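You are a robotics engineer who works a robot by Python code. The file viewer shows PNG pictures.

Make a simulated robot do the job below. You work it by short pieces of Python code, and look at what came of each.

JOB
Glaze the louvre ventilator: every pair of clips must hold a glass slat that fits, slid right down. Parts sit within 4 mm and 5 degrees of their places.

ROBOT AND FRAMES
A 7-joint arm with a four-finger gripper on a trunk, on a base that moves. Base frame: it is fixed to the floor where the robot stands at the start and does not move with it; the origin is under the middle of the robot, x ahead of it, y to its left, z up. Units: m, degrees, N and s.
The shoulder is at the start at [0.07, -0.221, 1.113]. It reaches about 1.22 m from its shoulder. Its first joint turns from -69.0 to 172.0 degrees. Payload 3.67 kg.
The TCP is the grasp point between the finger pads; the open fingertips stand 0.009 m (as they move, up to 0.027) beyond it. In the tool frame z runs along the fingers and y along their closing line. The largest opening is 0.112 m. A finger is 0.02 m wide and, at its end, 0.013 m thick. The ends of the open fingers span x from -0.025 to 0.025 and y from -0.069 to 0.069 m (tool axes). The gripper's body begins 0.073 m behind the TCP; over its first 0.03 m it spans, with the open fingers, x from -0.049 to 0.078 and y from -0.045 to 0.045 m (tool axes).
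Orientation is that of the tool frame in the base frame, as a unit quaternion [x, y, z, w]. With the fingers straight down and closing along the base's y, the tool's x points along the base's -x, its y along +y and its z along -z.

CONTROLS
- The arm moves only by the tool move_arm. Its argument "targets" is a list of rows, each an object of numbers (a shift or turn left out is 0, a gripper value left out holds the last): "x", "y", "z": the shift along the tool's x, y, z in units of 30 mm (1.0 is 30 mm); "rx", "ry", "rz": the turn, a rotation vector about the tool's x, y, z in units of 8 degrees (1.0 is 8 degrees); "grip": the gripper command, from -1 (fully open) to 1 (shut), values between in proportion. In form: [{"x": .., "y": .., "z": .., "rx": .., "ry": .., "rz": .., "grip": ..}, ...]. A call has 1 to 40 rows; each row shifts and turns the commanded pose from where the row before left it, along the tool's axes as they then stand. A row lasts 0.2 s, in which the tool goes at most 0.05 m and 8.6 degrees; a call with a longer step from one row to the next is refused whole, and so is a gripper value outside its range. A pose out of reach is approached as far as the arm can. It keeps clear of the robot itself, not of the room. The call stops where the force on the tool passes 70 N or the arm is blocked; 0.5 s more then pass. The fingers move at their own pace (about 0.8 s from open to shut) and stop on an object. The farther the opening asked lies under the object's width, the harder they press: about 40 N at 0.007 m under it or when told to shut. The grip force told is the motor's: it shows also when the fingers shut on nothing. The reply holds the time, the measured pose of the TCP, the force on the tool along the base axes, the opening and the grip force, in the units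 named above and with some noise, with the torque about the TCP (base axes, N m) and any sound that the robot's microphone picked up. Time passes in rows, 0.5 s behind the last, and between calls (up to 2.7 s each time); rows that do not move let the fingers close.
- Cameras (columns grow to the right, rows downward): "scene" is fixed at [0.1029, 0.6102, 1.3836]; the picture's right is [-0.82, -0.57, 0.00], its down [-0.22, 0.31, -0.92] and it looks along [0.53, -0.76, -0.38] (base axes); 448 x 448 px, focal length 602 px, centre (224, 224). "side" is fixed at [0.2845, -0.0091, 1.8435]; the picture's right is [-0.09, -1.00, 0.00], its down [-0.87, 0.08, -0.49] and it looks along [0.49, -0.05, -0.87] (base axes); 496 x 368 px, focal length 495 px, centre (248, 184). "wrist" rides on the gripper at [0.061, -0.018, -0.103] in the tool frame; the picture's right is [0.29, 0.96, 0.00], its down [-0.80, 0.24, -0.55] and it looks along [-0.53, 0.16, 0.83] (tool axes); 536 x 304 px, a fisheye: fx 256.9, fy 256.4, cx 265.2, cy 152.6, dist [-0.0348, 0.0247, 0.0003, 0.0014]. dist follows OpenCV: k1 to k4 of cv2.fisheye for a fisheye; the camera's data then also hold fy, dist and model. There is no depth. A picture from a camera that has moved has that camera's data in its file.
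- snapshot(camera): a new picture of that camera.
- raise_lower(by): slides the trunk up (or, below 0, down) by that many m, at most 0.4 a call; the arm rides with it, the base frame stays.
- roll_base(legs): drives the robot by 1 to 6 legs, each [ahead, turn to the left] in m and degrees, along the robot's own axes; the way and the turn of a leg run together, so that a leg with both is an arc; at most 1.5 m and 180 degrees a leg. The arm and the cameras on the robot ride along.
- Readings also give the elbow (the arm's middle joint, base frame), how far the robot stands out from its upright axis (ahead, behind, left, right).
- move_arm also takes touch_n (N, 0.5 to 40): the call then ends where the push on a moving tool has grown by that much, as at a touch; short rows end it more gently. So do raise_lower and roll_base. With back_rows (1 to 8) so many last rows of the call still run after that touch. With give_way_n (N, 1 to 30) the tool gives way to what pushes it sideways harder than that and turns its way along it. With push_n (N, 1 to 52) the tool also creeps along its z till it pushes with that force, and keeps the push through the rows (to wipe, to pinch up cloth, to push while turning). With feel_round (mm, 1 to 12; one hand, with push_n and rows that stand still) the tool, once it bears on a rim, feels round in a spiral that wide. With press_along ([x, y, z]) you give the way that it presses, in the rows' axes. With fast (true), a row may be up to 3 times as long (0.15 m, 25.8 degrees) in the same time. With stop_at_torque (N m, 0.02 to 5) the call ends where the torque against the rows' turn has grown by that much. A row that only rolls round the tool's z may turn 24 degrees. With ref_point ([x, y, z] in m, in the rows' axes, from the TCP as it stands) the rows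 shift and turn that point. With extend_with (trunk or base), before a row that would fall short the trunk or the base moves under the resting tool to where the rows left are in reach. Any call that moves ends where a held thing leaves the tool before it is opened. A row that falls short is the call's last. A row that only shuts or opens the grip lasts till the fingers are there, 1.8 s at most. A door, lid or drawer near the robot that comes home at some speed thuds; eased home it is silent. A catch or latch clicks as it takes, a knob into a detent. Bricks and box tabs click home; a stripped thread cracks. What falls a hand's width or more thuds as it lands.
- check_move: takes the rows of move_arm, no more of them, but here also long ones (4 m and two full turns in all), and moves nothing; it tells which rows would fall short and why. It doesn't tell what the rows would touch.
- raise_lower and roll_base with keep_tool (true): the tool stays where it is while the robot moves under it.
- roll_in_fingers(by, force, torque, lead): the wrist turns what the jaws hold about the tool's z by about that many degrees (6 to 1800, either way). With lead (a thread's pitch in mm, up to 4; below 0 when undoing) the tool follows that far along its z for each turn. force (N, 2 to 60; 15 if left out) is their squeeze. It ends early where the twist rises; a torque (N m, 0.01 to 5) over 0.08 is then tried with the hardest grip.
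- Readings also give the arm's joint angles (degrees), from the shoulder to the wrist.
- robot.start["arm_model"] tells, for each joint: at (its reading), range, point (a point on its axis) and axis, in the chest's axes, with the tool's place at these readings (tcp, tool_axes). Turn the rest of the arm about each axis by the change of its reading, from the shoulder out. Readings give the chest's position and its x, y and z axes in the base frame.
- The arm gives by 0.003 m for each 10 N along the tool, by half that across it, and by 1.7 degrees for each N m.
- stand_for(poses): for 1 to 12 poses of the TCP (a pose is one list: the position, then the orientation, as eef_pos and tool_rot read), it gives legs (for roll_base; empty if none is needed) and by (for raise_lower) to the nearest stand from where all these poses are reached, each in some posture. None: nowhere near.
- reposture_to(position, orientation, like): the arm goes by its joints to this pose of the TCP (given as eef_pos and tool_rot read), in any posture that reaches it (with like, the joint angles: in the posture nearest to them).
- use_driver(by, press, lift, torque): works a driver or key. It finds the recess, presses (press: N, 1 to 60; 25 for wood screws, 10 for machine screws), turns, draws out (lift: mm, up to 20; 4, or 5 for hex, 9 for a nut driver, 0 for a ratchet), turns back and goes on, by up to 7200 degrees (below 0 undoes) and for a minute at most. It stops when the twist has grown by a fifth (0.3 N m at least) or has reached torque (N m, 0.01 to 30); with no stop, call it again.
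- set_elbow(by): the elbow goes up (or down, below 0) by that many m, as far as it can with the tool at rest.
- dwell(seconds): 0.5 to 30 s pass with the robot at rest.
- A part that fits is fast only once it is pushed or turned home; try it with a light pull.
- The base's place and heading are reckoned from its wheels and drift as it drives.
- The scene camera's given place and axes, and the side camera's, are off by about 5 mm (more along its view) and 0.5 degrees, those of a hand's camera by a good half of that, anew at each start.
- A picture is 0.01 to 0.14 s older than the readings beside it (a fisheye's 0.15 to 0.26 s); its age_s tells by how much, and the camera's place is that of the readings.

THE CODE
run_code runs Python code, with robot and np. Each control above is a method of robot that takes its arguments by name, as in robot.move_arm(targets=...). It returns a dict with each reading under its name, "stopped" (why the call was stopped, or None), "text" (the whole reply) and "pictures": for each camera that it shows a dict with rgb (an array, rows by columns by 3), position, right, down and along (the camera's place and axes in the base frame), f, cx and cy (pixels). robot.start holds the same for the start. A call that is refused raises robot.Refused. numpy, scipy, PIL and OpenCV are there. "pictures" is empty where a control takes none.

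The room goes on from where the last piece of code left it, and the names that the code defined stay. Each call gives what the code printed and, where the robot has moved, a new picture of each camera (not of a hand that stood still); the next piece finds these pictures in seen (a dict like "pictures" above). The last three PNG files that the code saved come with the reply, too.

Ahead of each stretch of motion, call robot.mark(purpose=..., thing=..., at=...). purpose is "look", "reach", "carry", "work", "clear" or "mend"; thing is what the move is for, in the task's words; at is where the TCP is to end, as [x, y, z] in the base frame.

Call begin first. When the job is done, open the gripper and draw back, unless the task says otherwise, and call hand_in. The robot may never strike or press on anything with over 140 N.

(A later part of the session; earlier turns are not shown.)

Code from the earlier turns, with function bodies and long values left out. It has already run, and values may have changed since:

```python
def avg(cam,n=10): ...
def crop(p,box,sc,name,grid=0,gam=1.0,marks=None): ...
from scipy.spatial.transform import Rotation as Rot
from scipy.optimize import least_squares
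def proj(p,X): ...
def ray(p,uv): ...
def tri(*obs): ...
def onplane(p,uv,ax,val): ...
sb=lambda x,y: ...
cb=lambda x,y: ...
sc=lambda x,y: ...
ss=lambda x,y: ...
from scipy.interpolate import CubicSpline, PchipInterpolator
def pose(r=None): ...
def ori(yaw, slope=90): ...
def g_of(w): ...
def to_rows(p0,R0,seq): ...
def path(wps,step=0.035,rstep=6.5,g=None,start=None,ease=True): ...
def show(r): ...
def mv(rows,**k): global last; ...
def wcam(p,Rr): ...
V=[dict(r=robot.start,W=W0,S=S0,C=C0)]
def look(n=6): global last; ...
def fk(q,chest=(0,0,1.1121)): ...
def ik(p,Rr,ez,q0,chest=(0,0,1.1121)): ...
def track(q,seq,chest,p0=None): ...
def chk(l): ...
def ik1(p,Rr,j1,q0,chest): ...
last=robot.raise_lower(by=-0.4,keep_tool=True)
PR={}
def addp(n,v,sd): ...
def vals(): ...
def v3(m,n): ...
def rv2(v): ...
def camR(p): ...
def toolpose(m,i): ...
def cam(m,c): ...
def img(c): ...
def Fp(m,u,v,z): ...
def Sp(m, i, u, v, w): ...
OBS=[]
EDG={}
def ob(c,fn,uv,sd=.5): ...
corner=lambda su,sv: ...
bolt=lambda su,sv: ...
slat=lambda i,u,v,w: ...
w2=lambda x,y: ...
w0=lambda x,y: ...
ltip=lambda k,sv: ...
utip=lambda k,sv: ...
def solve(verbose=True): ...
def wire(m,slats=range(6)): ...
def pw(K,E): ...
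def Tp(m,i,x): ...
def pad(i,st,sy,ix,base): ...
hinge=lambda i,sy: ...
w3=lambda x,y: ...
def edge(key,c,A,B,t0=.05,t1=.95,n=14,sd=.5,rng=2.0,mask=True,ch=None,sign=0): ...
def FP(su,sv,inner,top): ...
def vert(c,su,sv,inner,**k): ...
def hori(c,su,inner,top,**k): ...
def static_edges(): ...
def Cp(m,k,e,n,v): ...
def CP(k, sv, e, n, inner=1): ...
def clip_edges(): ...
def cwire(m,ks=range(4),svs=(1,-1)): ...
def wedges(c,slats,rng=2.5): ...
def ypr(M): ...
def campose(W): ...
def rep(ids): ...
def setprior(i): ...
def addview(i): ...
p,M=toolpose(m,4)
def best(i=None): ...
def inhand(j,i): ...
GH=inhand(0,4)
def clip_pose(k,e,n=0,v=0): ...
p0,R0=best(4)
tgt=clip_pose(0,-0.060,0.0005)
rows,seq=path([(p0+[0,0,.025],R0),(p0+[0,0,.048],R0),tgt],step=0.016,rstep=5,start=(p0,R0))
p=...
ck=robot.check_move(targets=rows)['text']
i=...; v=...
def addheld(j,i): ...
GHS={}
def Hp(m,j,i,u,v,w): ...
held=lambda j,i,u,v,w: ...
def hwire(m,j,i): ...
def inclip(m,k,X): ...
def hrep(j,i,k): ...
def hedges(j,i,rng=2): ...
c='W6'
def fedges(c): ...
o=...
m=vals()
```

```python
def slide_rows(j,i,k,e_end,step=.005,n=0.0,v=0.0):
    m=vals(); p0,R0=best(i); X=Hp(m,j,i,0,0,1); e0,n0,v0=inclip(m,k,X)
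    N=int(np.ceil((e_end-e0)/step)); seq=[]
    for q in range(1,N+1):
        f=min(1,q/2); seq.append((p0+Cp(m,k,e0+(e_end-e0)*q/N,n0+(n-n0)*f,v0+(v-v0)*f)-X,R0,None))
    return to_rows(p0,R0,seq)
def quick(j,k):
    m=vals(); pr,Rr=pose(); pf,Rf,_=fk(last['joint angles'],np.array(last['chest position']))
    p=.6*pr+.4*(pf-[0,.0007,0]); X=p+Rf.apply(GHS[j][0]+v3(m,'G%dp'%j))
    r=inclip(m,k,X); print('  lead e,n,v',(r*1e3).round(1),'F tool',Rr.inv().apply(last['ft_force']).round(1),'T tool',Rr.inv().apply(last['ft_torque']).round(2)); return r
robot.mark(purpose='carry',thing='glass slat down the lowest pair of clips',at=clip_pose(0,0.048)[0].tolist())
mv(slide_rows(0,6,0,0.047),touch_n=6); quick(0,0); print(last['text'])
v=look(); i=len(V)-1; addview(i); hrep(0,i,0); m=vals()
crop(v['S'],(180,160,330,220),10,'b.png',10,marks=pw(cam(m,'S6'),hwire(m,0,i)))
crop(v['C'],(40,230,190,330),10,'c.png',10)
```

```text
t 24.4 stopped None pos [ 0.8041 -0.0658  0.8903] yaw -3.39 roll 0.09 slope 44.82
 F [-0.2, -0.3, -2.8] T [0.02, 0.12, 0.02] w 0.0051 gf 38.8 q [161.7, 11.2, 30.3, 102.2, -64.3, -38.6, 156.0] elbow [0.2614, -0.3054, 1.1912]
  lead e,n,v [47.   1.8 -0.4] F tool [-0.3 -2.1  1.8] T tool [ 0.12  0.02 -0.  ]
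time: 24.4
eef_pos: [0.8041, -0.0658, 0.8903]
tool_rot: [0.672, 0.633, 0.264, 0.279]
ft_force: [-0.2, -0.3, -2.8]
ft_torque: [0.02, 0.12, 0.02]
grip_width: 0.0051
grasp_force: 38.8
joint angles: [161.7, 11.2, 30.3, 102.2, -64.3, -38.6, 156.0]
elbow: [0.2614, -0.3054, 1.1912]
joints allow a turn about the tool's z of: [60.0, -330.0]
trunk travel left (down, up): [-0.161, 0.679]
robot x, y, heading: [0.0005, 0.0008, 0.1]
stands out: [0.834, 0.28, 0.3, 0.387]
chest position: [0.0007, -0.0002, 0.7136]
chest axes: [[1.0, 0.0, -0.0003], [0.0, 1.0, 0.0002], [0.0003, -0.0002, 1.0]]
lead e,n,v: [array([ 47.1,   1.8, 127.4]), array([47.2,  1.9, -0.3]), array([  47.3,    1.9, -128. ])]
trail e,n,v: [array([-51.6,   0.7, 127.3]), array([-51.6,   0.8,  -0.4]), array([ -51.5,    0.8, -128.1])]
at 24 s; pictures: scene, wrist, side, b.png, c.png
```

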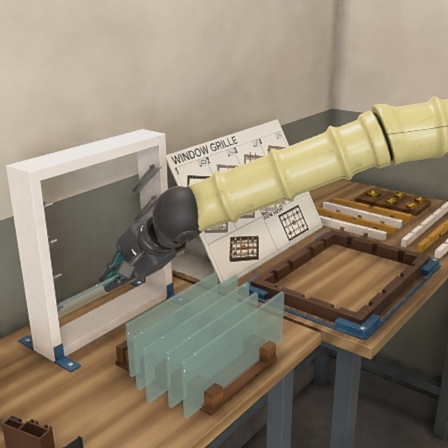

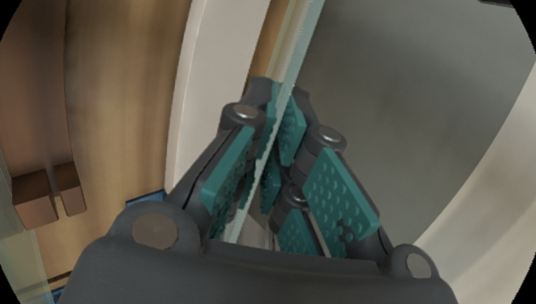

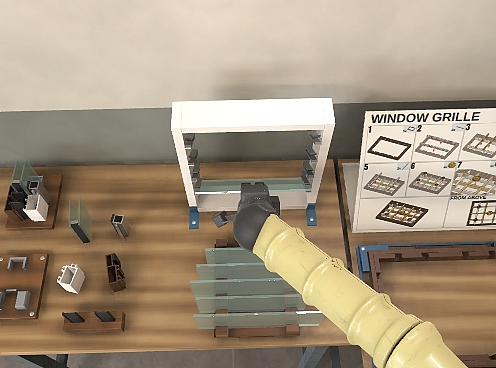

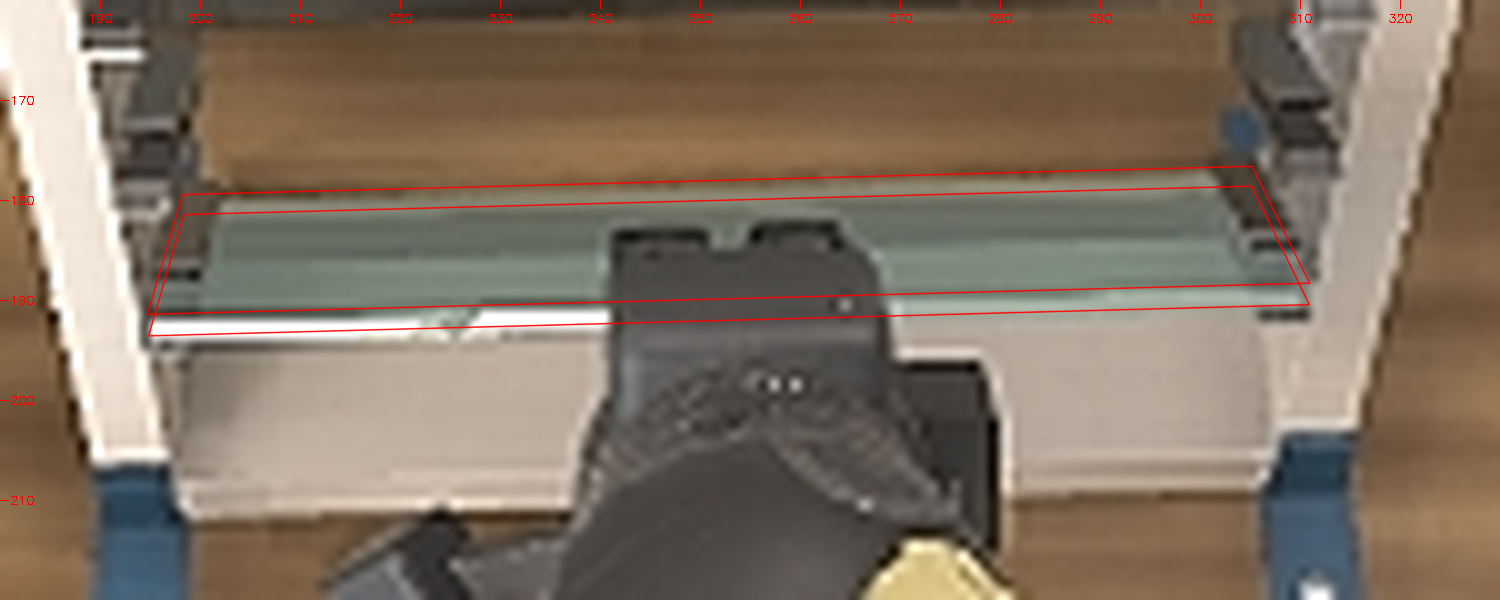

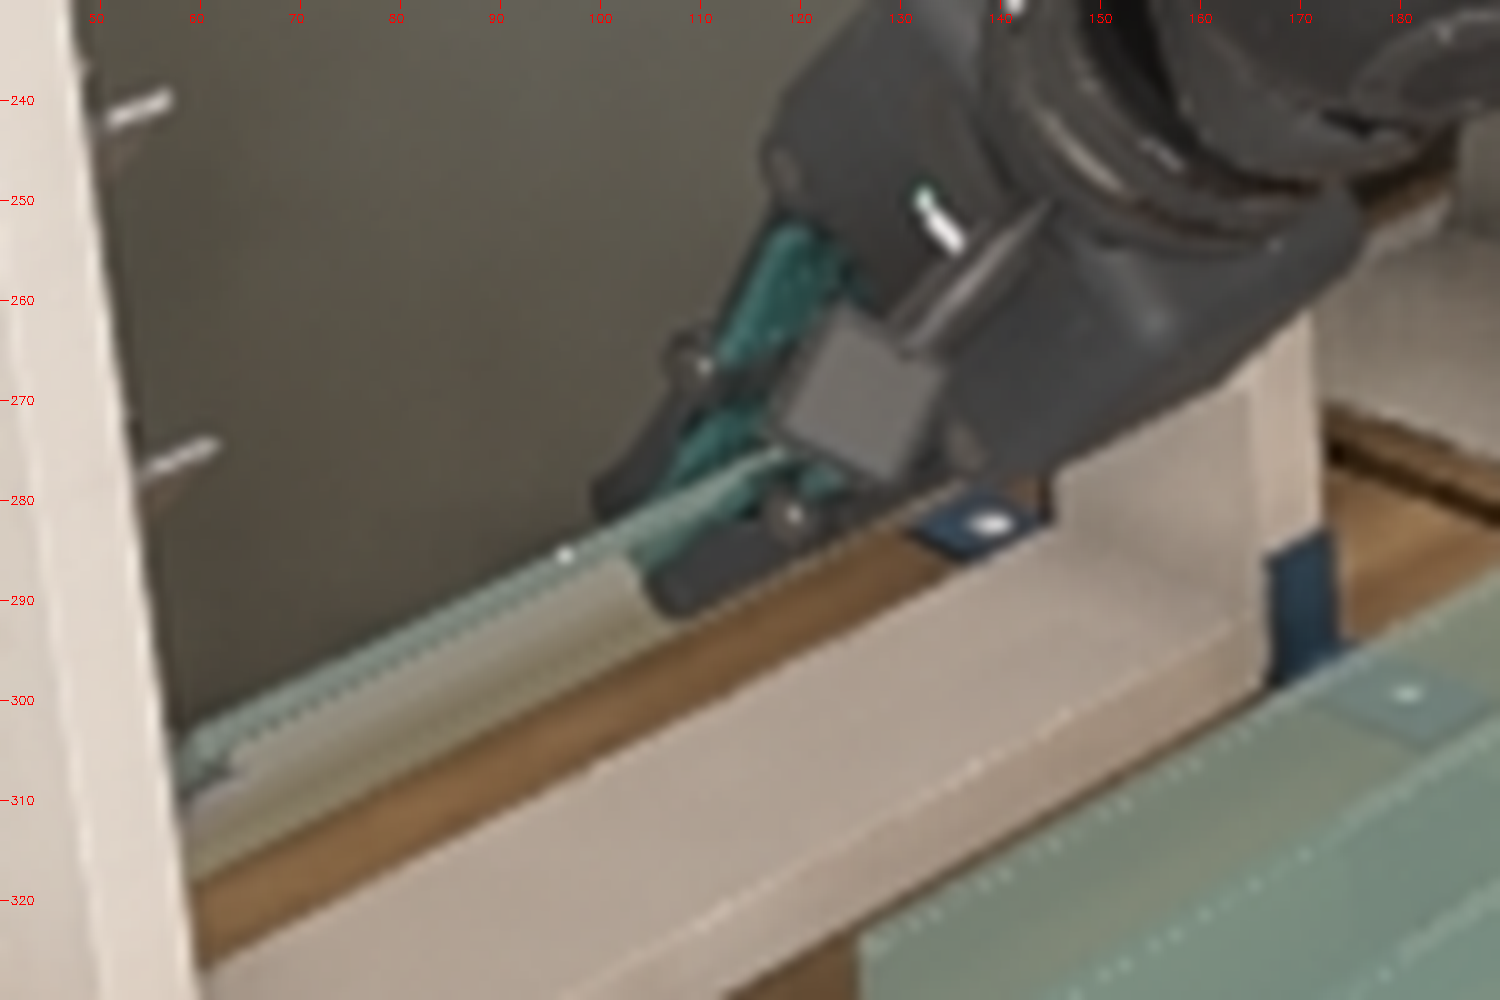

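```python
robot.mark(purpose='work',thing='glass slat right down in the lowest clips',at=clip_pose(0,0.050)[0].tolist())
mv([dict(z=.0012/.03,y=-.0001/.03)]*8,touch_n=5); quick(0,0); print(last['text'])
v=look(); i=len(V)-1; addview(i); hrep(0,i,0); m=vals()
crop(v['S'],(180,160,330,220),10,'b.png',10)
```

```text
t 26.2 stopped stopped in row 7: the force on the tool changed by as much as was asked; the commanded pose now lies on the row's line, as far along as the tool got pos [ 0.8063 -0.0646  0.8867] yaw -3.39 roll 0.09 slope 44.82
 F [-1.8, 0.6, -2.9] T [-0.05, 0.13, -0.1] w 0.0051 gf 38.8 q [161.5, 11.0, 30.1, 102.0, -64.2, -38.3, 156.0] elbow [0.2627, -0.3024, 1.1915]
  lead e,n,v [50.6  1.4  0.6] F tool [ 0.5 -3.3  0.7] T tool [ 0.13 -0.11  0.03]
time: 26.2
eef_pos: [0.8063, -0.0646, 0.8867]
tool_rot: [0.672, 0.633, 0.264, 0.279]
ft_force: [-1.8, 0.6, -2.9]
ft_torque: [-0.05, 0.13, -0.1]
grip_width: 0.0051
grasp_force: 38.8
joint angles: [161.5, 11.0, 30.1, 102.0, -64.2, -38.3, 156.0]
elbow: [0.2627, -0.3024, 1.1915]
joints allow a turn about the tool's z of: [60.0, -330.0]
trunk travel left (down, up): [-0.162, 0.678]
robot x, y, heading: [0.0005, 0.0008, 0.1]
stands out: [0.837, 0.28, 0.3, 0.386]
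chest position: [0.0007, -0.0002, 0.7136]
chest axes: [[1.0, 0.0, -0.0003], [0.0, 1.0, 0.0003], [0.0003, -0.0003, 1.0]]
stopped in row 7: the force on the tool changed by as much as was asked; the commanded pose now lies on the row's line, as far along as the tool got
lead e,n,v: [array([ 50.5,   1.2, 128.3]), array([50.6,  1.3,  0.6]), array([  50.7,    1.4, -127.1])]
trail e,n,v: [array([-48.2,   0.4, 128.2]), array([-48.1,   0.5,   0.5]), array([ -48.1,    0.6, -127.1])]
at 26 s; pictures: scene, wrist, side, b.png
```

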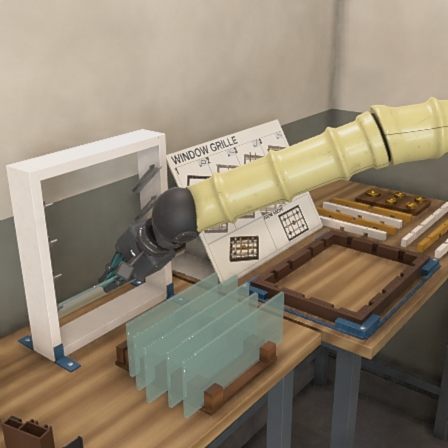

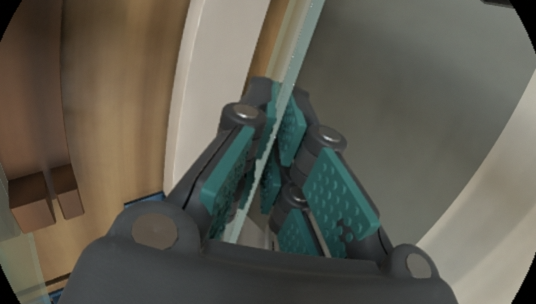

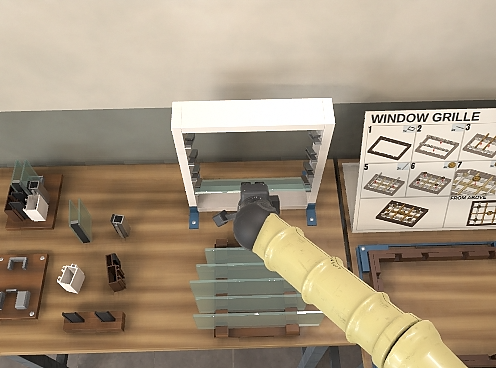

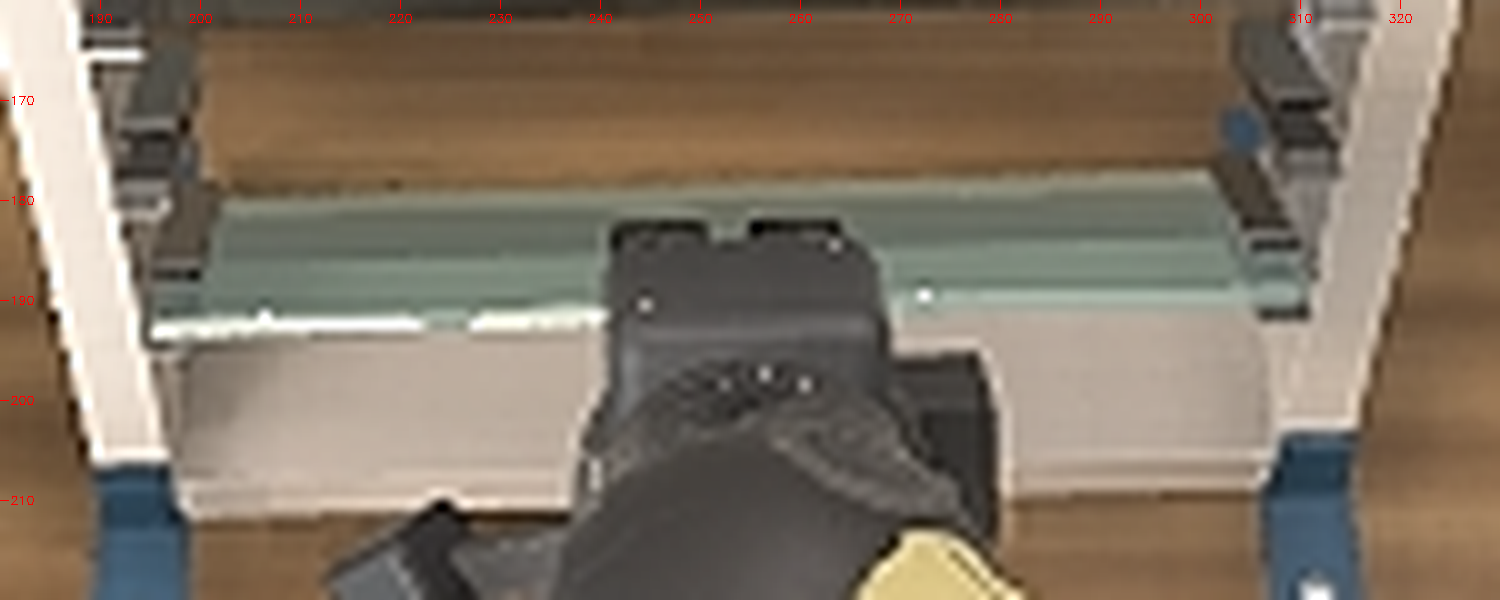

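```python
def path(wps,step=0.035,rstep=6.5,g=None,start=None,ease=True):
    p0,R0=start or pose()
    Ps=np.array([p0]+[np.array(w[0],float) for w in wps]); rv=np.array([[0,0,0]]+[(R0.inv()*w[1]).as_rotvec() for w in wps])
    c=[0]
    for i,w in enumerate(wps):
        c.append(c[-1]+max(np.linalg.norm(Ps[i+1]-Ps[i])/(w[2] if len(w)>2 else step),np.degrees(np.linalg.norm(rv[i+1]-rv[i]))/rstep,1e-3))
    c=np.array(c); f=PchipInterpolator(c,Ps); fr=PchipInterpolator(c,rv)
    n=int(np.ceil(c[-1]))+(2 if ease and c[-1]>1 else 0); w=np.ones(n)
    if ease and n>=4: w[0]=w[-1]=.35; w[1]=w[-2]=.75
    t=np.minimum(np.cumsum(w)/w.sum()*c[-1],c[-1])
    seq=[(f(x),R0*Rot.from_rotvec(fr(x)),None if g is None else g[0]+(g[1]-g[0])*x/c[-1]) for x in t]
    return to_rows(p0,R0,seq),seq
def grasp_pose(j):
    m=vals(); return Sp(m,j,0,0,0)+[0,0,.003],ori(np.degrees(m['ryaw']))
def release(k,w=0.018):
    p0,R0=best()
    robot.mark(purpose='clear',thing='glass slat seated in the clips',at=(p0-R0.apply([0,0,.045])).tolist())
    mv([dict(grip=g_of(w))]+[dict(z=-d/.03) for d in(.005,.01,.015,.015)])
release(0)
v=look(); i=len(V)-1; addview(i)
crop(v['S'],(180,160,330,220),10,'b.png',10)
crop(v['W'],(0,0,536,304),3,'a.png',20)
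gp,gR=grasp_pose(2); p0,R0=best()
rows,seq=path([((0.71,-0.062,0.96),ori(-3.68,62)),(gp+[0,0,.05],gR),(gp,gR,.012)],step=.025,rstep=5.5,start=(p0,R0))
for p,Rr,_ in seq: print(p,p+Rr.apply([0,0,.027]),ypr(Rr.as_matrix()))
print(robot.check_move(targets=rows)['text'])
```

```text
t 27.8 stopped None pos [ 0.7747 -0.063   0.9171] yaw -3.38 roll 0.10 slope 44.67
 F [-0.6, 0.4, 0.1] T [-0.01, -0.01, -0.02] w 0.018 gf 0.0 q [165.2, 12.0, 31.2, 103.6, -61.5, -40.6, 154.3] elbow [0.2295, -0.3093, 1.2008]
[ 0.7676 -0.0633  0.9243] [ 0.7861 -0.0644  0.9047] [-3.5   0.03 46.53]
[ 0.7517 -0.0629  0.9378] [ 0.7689 -0.064   0.917 ] [-3.56  0.02 50.4 ]
[ 0.7319 -0.0624  0.9523] [ 0.7471 -0.0634  0.93  ] [-3.63  0.01 55.57]
[ 0.714  -0.0621  0.9597] [ 0.7272 -0.0629  0.9361] [-3.68  0.   60.73]
[ 0.6972 -0.0618  0.9595] [ 0.708  -0.0625  0.9347] [-3.69 -0.   66.37]
[ 0.6793 -0.0616  0.9572] [ 0.6871 -0.0621  0.9314] [-3.69 -0.   73.05]
[ 0.6623 -0.0613  0.9536] [ 0.667  -0.0617  0.9271] [-3.69 -0.   79.79]
[ 0.6483 -0.0612  0.949 ] [ 0.6504 -0.0613  0.9221] [-3.69 -0.   85.53]
[ 0.6396 -0.0611  0.9437] [ 0.6399 -0.0611  0.9167] [-3.68 -0.   89.21]
[ 0.6377 -0.0611  0.9379] [ 0.6377 -0.0611  0.9109] [-3.68  0.   90.  ]
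[ 0.6377 -0.0611  0.9295] [ 0.6377 -0.0611  0.9025] [-3.68  0.   90.  ]
[ 0.6377 -0.0611  0.9186] [ 0.6377 -0.0611  0.8916] [-3.68  0.   90.  ]
[ 0.6377 -0.0611  0.9057] [ 0.6377 -0.0611  0.8787] [-3.68  0.   90.  ]
[ 0.6377 -0.0611  0.8951] [ 0.6377 -0.0611  0.8681] [-3.68  0.   90.  ]
[ 0.6377 -0.0611  0.89  ] [ 0.6377 -0.0611  0.863 ] [-3.68  0.   90.  ]
every row is in reach
at 28 s; pictures: scene, wrist, side, b.png, a.png
```

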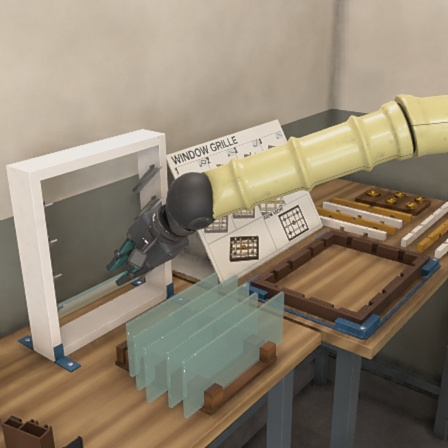

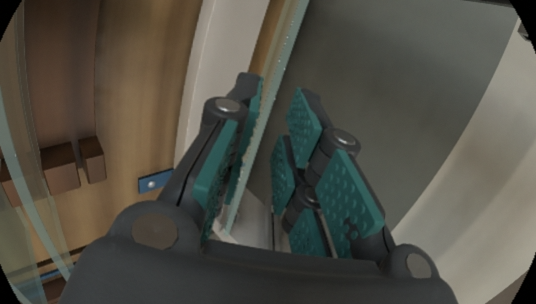

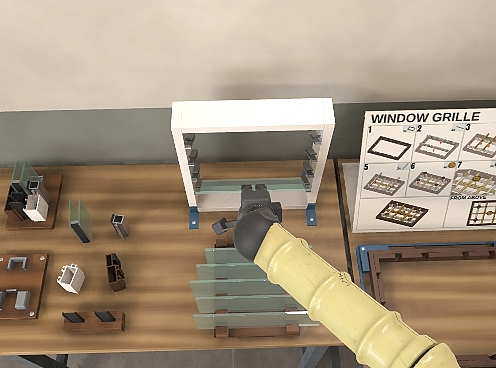

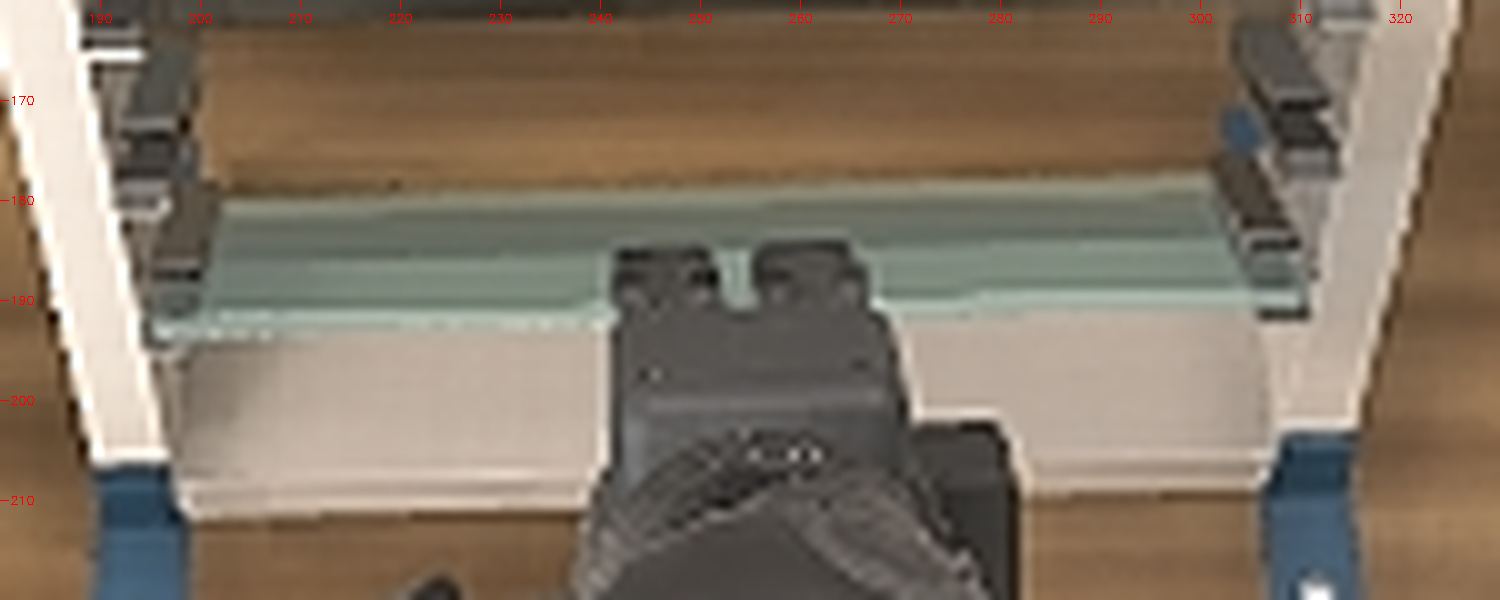

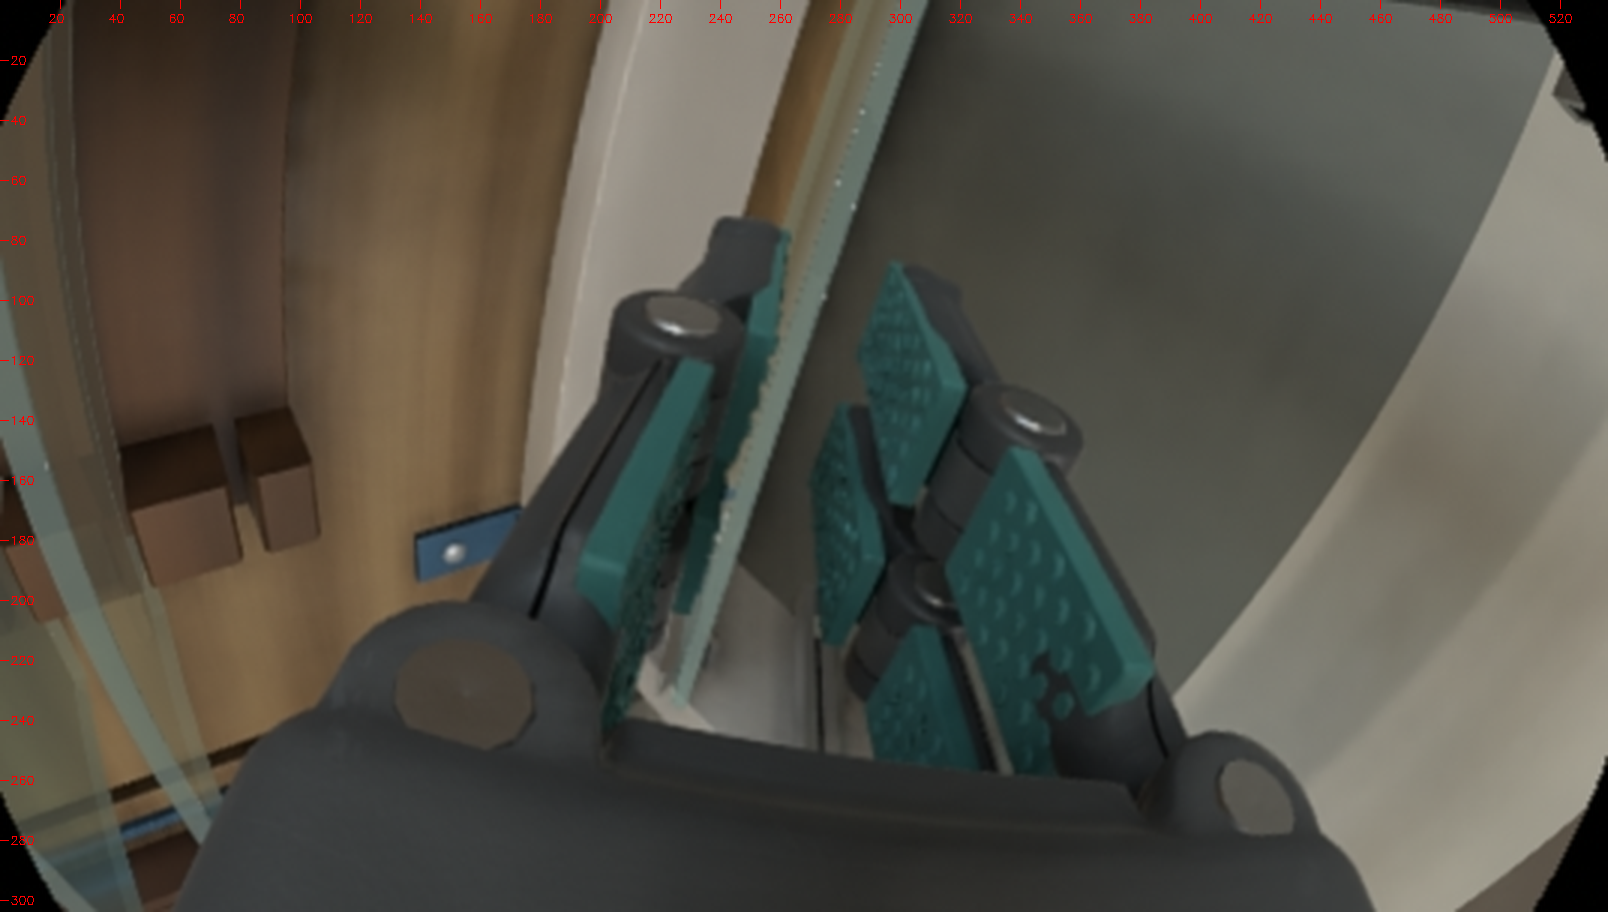

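```python
def solve_view(i,extra=()):
    # refit only this view's pose (and given extras) against the fixed model
    names=[n for n in PR if n.startswith('V%dp'%i) or n.startswith('V%dr'%i) or any(n.startswith(e) for e in extra)]
    mu=np.array([PR[n][1] for n in names]); sd=np.array([PR[n][2] for n in names]); m=vals()
    es=[e for e in EDG.values() if int(e[0][1:])==i]; os_=[o for o in OBS if int(o[0][1:])==i]
    def f(x):
        m.update(zip(names,mu+x*sd)); out=[x]
        for e in es:
            X=np.outer(1-e[3],e[1](m))+np.outer(e[3],e[2](m)); out.append(np.tanh(((proj(cam(m,e[0]),X)-e[4])*e[5]).sum(1))/e[6])
        for o in os_: out.append((proj(cam(m,o[0]),o[1](m))[0]-o[2])/o[3])
        return np.concatenate(out)
    r=least_squares(f,(np.array([PR[n][0] for n in names])-mu)/sd)
    for n,x in zip(names,mu+r.x*sd): PR[n][0]=x
def at_rack(j,left):
    v=look(); i=len(V)-1; addview(i); c='W%d'%i
    for it in range(3): o=wedges(c,left); solve_view(i)
    print(o); rep([i]); m=vals(); p,M=toolpose(m,i)
    for sv in(1,0,-1): print([(M.T@(Sp(m,j,0,sv,w)-p)*1e3).round(1) for w in (0,1)])
    crop(v['W'],(0,0,536,304),3,'a.png',20,marks=pw(cam(m,c),wire(m,left))); return i
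robot.mark(purpose='reach',thing='second long glass slat in the rack',at=gp.tolist())
mv(rows); ig=at_rack(2,(1,2,3,4,5))
```

```text
t 31.3 stopped None pos [ 0.6365 -0.0615  0.8907] yaw -3.65 roll -0.01 slope 90.32
 F [0.9, -0.3, 0.2] T [0.0, 0.02, 0.0] w 0.018 gf 0.1 q [158.2, 20.1, 42.8, 97.8, -29.4, -80.2, 137.1] elbow [0.2757, -0.3796, 1.1636]
["W10 ('h', 1, 1, 0) n24 -0.19/0.06", "W10 ('h', -1, 1, 0) n22 0.27/0.55", "W10 ('h', -1, 0, 0) n21 -0.05/0.08", "W10 ('st', 1, -1) n7 -0.05/0.16", "W10 ('st', 1, 1) n6 -0.14/0.09", "W10 ('st', 2, -1) n13 -0.04/0.29", "W10 ('st', 2, 1) n13 -0.06/0.13", "W10 ('st', 3, -1) n4 -0.01/0.05", "W10 ('st', 3, 1) n3 -0.07/0.12", "W10 ('st', 4, -1) n11 -0.12/0.13", "W10 ('st', 4, 1) n10 0.00/0.14", "W10 ('st', 5, -1) n13 0.09/0.10", "W10 ('st', 5, 1) n12 0.09/0.13"]
10 fit [637.1    -61.2751 890.6263] [-3.63 -0.16 90.27] 
   read [ 0.1 -0.   0.4] [-0.01  0.02  0.03] cam [1.1 0.3 0.4] [-0.01  0.02  0.03] fk [0.8 0.9 0.7] [0.06 0.15 0.  ]
[array([128. ,   0.8,   3.3]), array([128.2,   1.2, 102. ])]
[array([0.3, 0.6, 3.6]), array([  0.5,   1.1, 102.4])]
[array([-127.4,    0.5,    4. ]), array([-127.1,    1. ,  102.7])]
at 31 s; pictures: scene, wrist, side, a.png
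```

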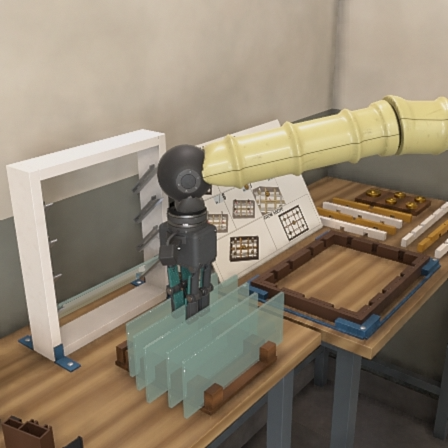

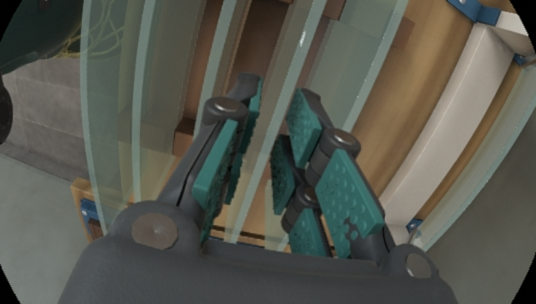

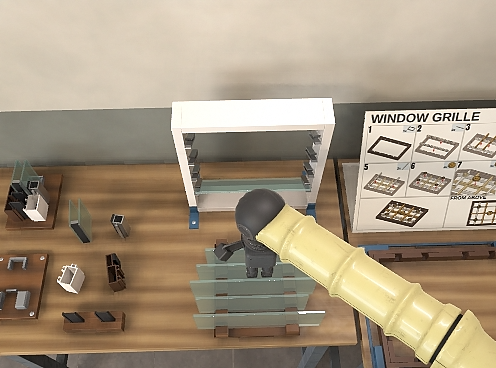

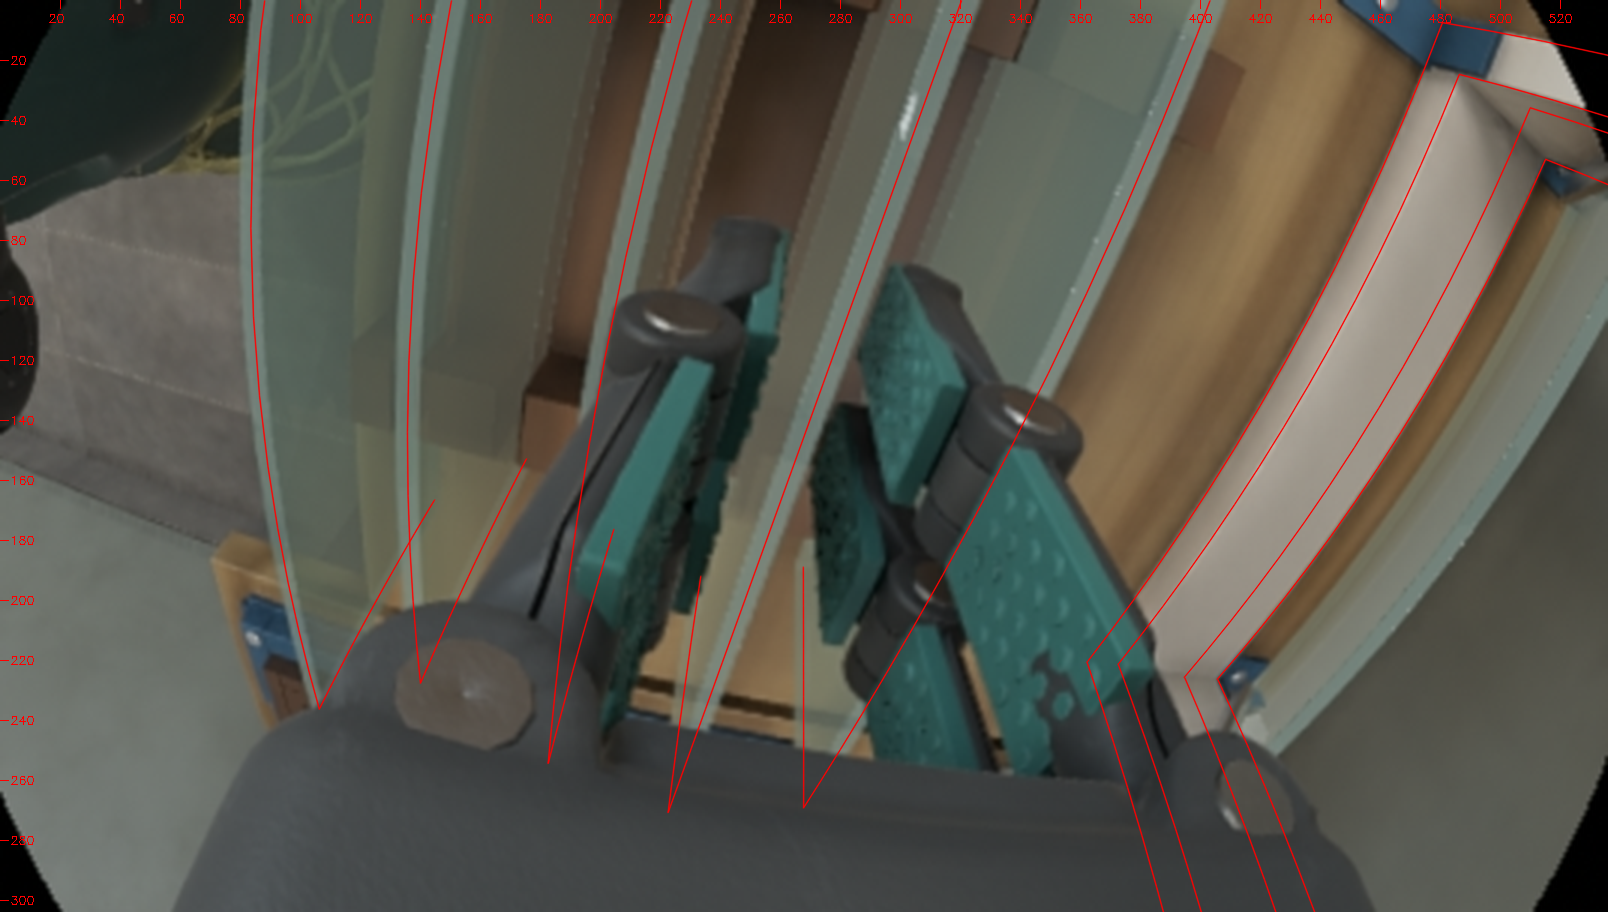

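```python
def grip_and_carry(j,k,ig,lift=.118):
    global GH
    g,G=inhand(j,ig); dy=g[1]; g[1]=.0003; rv=G.as_rotvec(); GH=(g,Rot.from_rotvec([-.003,rv[1],0])); addheld(j,ig)
    p0,R0=best(ig); tgt=clip_pose(k,-0.060,0.0005); m=vals(); up=Sp(m,j,0,0,0)-p0; up[2]=0; up[1]=0
    rows,seq=path([(p0+up+[0,0,.03],R0,.015),(p0+up+[0,0,lift],R0,.028),tgt],step=0.022,rstep=5,start=(p0,R0))
    ck=robot.check_move(targets=rows)['text']; print(ck,[ (p+Rr.apply(g))[[0,2]].round(3).tolist() for p,Rr,_ in seq])
    if 'every row' not in ck: return None
    mv([dict(grip=1.0)])
    if not(.003<last['grip_width']<.007 and last['grasp_force']>25 and np.linalg.norm(last['ft_force'])<8): print('check grip'); return None
    robot.mark(purpose='carry',thing='glass slat to pair %d of clips, counted from the bottom'%(k+1),at=clip_pose(k,0.050)[0].tolist())
    mv(rows+[{}]); return True
def at_mouth(j,k,left):
    v=look(); i=len(V)-1; addview(i); c='W%d'%i; hrep(j,i,k)
    for it in range(3): o=wedges(c,left,rng=2)+fedges(c)+hedges(j,i); solve_view(i,['G%d'%j])
    print(o); rep([i]); hrep(j,i,k); m=vals()
    crop(v['W'],(0,0,536,304),3,'a.png',20,marks=pw(cam(m,c),wire(m,left)))
    crop(v['S'],(170,165-17*k,340,220-13*k),9,'b.png',10,marks=pw(cam(m,'S0'),hwire(m,j,i)))
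    crop(v['C'],(35,225-33*k,195,320-33*k),9,'c.png',10,marks=pw(cam(m,'C0'),hwire(m,j,i)+cwire(m,[k]))); return i
if grip_and_carry(2,1,ig): im=at_mouth(2,1,(1,3,4))
```

```text
every row is in reach [[0.637, 0.792], [0.637, 0.801], [0.638, 0.817], [0.638, 0.843], [0.638, 0.877], [0.638, 0.902], [0.638, 0.909], [0.643, 0.912], [0.652, 0.916], [0.665, 0.919], [0.681, 0.922], [0.7, 0.926], [0.722, 0.931], [0.746, 0.937], [0.772, 0.945], [0.791, 0.951], [0.801, 0.955]]
t 31.9 stopped None pos [ 0.6368 -0.062   0.8908] yaw -3.65 roll -0.01 slope 90.16
 F [0.0, -0.5, -0.3] T [-0.04, -0.04, -0.02] w 0.0053 gf 38.7 q [158.3, 20.2, 42.7, 97.8, -29.5, -80.2, 137.2] elbow [0.2757, -0.3796, 1.1636]
t 35.8 stopped None pos [ 0.7288 -0.0611  1.0269] yaw -3.70 roll -0.06 slope 45.43
 F [-0.5, 0.1, -3.0] T [0.0, 0.09, 0.0] w 0.0053 gf 39.4 q [167.7, 18.0, 40.9, 98.2, -58.7, -56.0, 148.7] elbow [0.203, -0.3625, 1.198]
lead e,n,v: [array([-60.1,   0.6, 126.7]), array([-60. ,   0.3,  -0.9]), array([ -59.8,    0. , -128.6])]
trail e,n,v: [array([-158.8,    0.9,  126.6]), array([-158.7,    0.6,   -1.1]), array([-158.5,    0.3, -128.7])]
["W11 ('h', 1, 1, 0) n13 0.29/0.07", "W11 ('h', -1, 1, 0) n16 0.14/0.15", "W11 ('h', -1, 0, 0) n15 -0.16/0.33", "W11 ('st', 1, -1) n15 -0.38/0.15", "W11 ('st', 1, 1) n15 -0.36/0.24", "W11 ('st', 3, -1) n9 -0.19/0.04", "W11 ('st', 3, 1) n11 -0.14/0.21", "W11 ('st', 4, -1) none", "W11 ('st', 4, 1) none", "W11 ('h', 1, 1, 1) n20 0.34/0.09", "W11 ('h', -1, 1, 1) n15 -0.09/0.11", "W11 ('h', -1, 0, 1) n13 -0.49/0.04", 'S11 hl n5 -0.39/0.34', 'S11 hr n5 0.34/0.09', 'S11 hb n12 -0.05/0.23', 'C11 hl n6 0.24/0.05', 'C11 ht n6 -0.13/0.16', 'C11 hb n10 0.08/0.04', 'W11 ht n6 0.04/0.04', 'W11 hb n6 0.17/0.10']
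11 fit [ 727.6435  -60.6137 1027.1268] [-3.93 -0.02 45.47] 
   read [ 1.  -0.5  0.3] [0.04 0.05 0.03] cam [0.9 0.6 0.7] [0.04 0.05 0.03] fk [ 0.9 -0.2  1. ] [ 0.12  0.03 -0.03]
lead e,n,v: [array([-60.1,  -0.7, 127.3]), array([-60.2,  -1.1,  -0.4]), array([ -60.3,   -1.5, -128. ])]
trail e,n,v: [array([-158.8,   -0.2,  127.4]), array([-158.9,   -0.6,   -0.3]), array([-159. ,   -0.9, -127.9])]
at 36 s; pictures: scene, wrist, side, a.png, b.png, c.png
```

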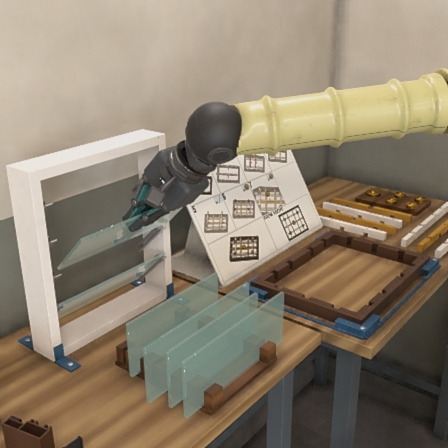

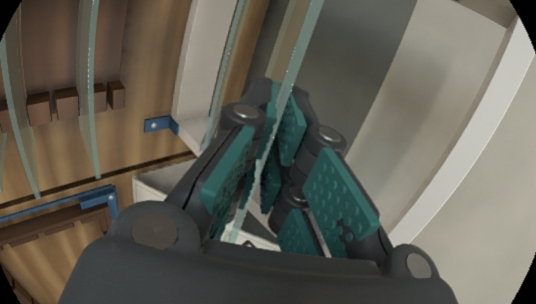

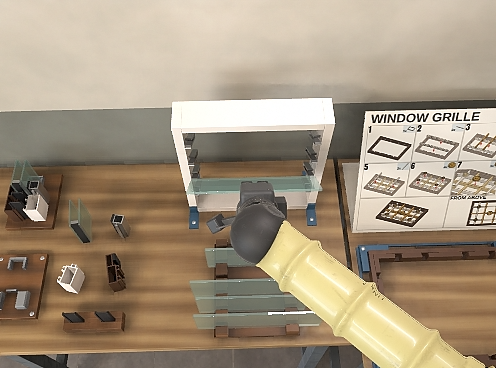

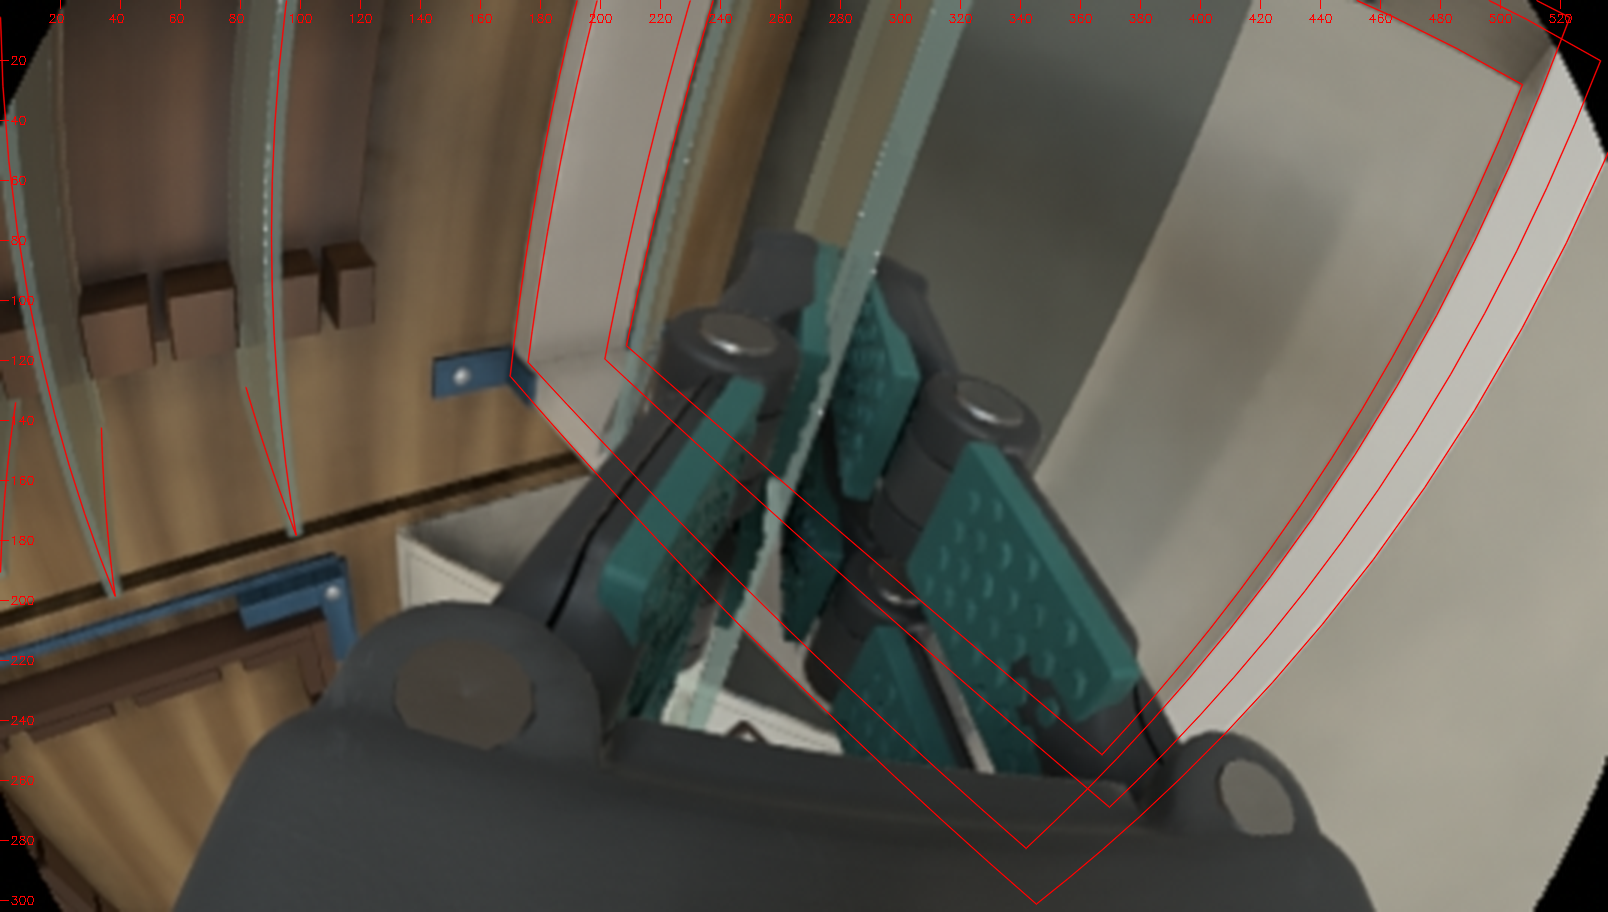

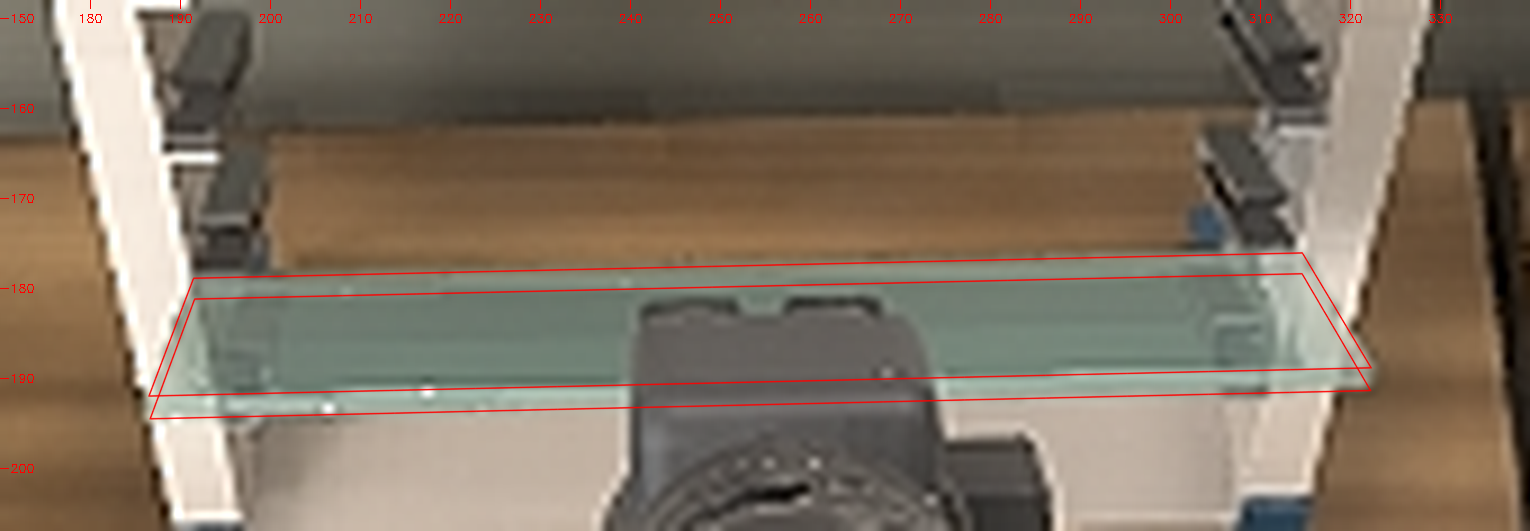

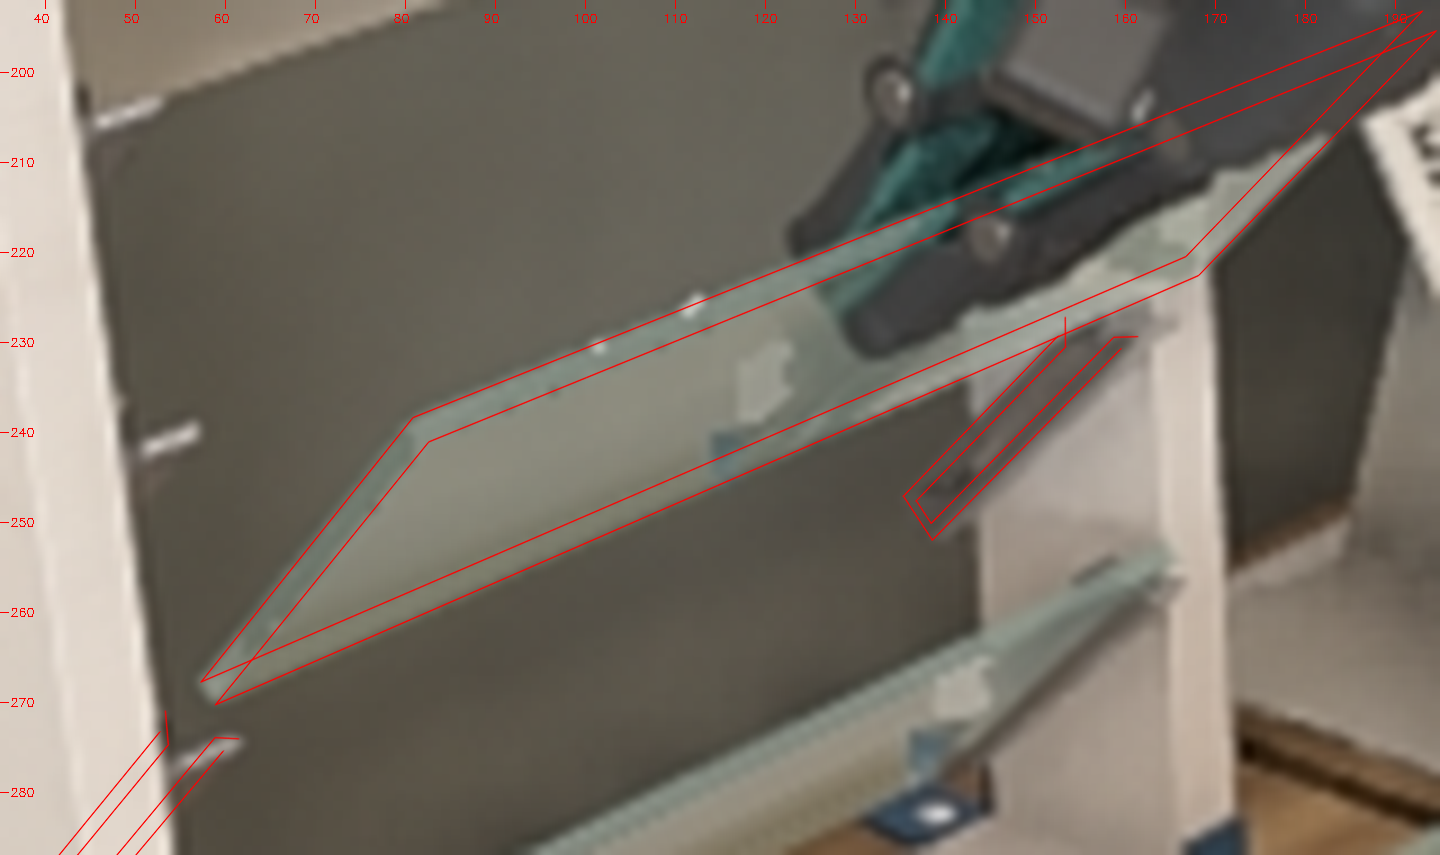

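```python
def slide(j,i,k,n=-0.0002,v=0.0):
    rows=slide_rows(j,i,k,0.046,n=n,v=v); l=rows[-1]; f=.0012/(.03*l['z'])
    rows+=[dict(x=l['x']*f,y=l['y']*f,z=l['z']*f)]*9
    robot.mark(purpose='carry',thing='glass slat right down pair %d of clips'%(k+1),at=clip_pose(k,0.050)[0].tolist())
    mv(rows,touch_n=5); r=quick(j,k); print([x for x in last['text'].split('\n') if 'sound' in x or 'hear' in x])
    v=look(); i=len(V)-1; addview(i); hrep(j,i,k)
    crop(v['S'],(170,120,340,220),9,'b.png',10)
    crop(v['C'],(25,225-33*k,195,330-33*k),9,'c.png',10); return r
slide(2,im,1)
```

```text
t 42.1 stopped stopped in row 29: the force on the tool changed by as much as was asked; the commanded pose now lies on the row's line, as far along as the tool got pos [ 0.8058 -0.0658  0.9508] yaw -3.67 roll 0.03 slope 45.00
 F [-2.4, 0.6, -4.1] T [-0.02, 0.11, 0.0] w 0.0053 gf 38.4 q [160.5, 15.3, 36.8, 96.6, -63.7, -48.0, 151.5] elbow [0.2681, -0.3365, 1.1814]
  lead e,n,v [49.2  1.6 -0. ] F tool [ 0.4 -4.6  1.2] T tool [ 0.11 -0.02 -0.02]
[]
lead e,n,v: [array([ 49.1,   1.7, 127.6]), array([49.2,  1.6, -0.1]), array([  49.2,    1.5, -127.8])]
trail e,n,v: [array([-49.6,   1.4, 127.6]), array([-49.6,   1.3,  -0.1]), array([ -49.5,    1.2, -127.8])]
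at 42 s; pictures: scene, wrist, side, b.png, c.png
```

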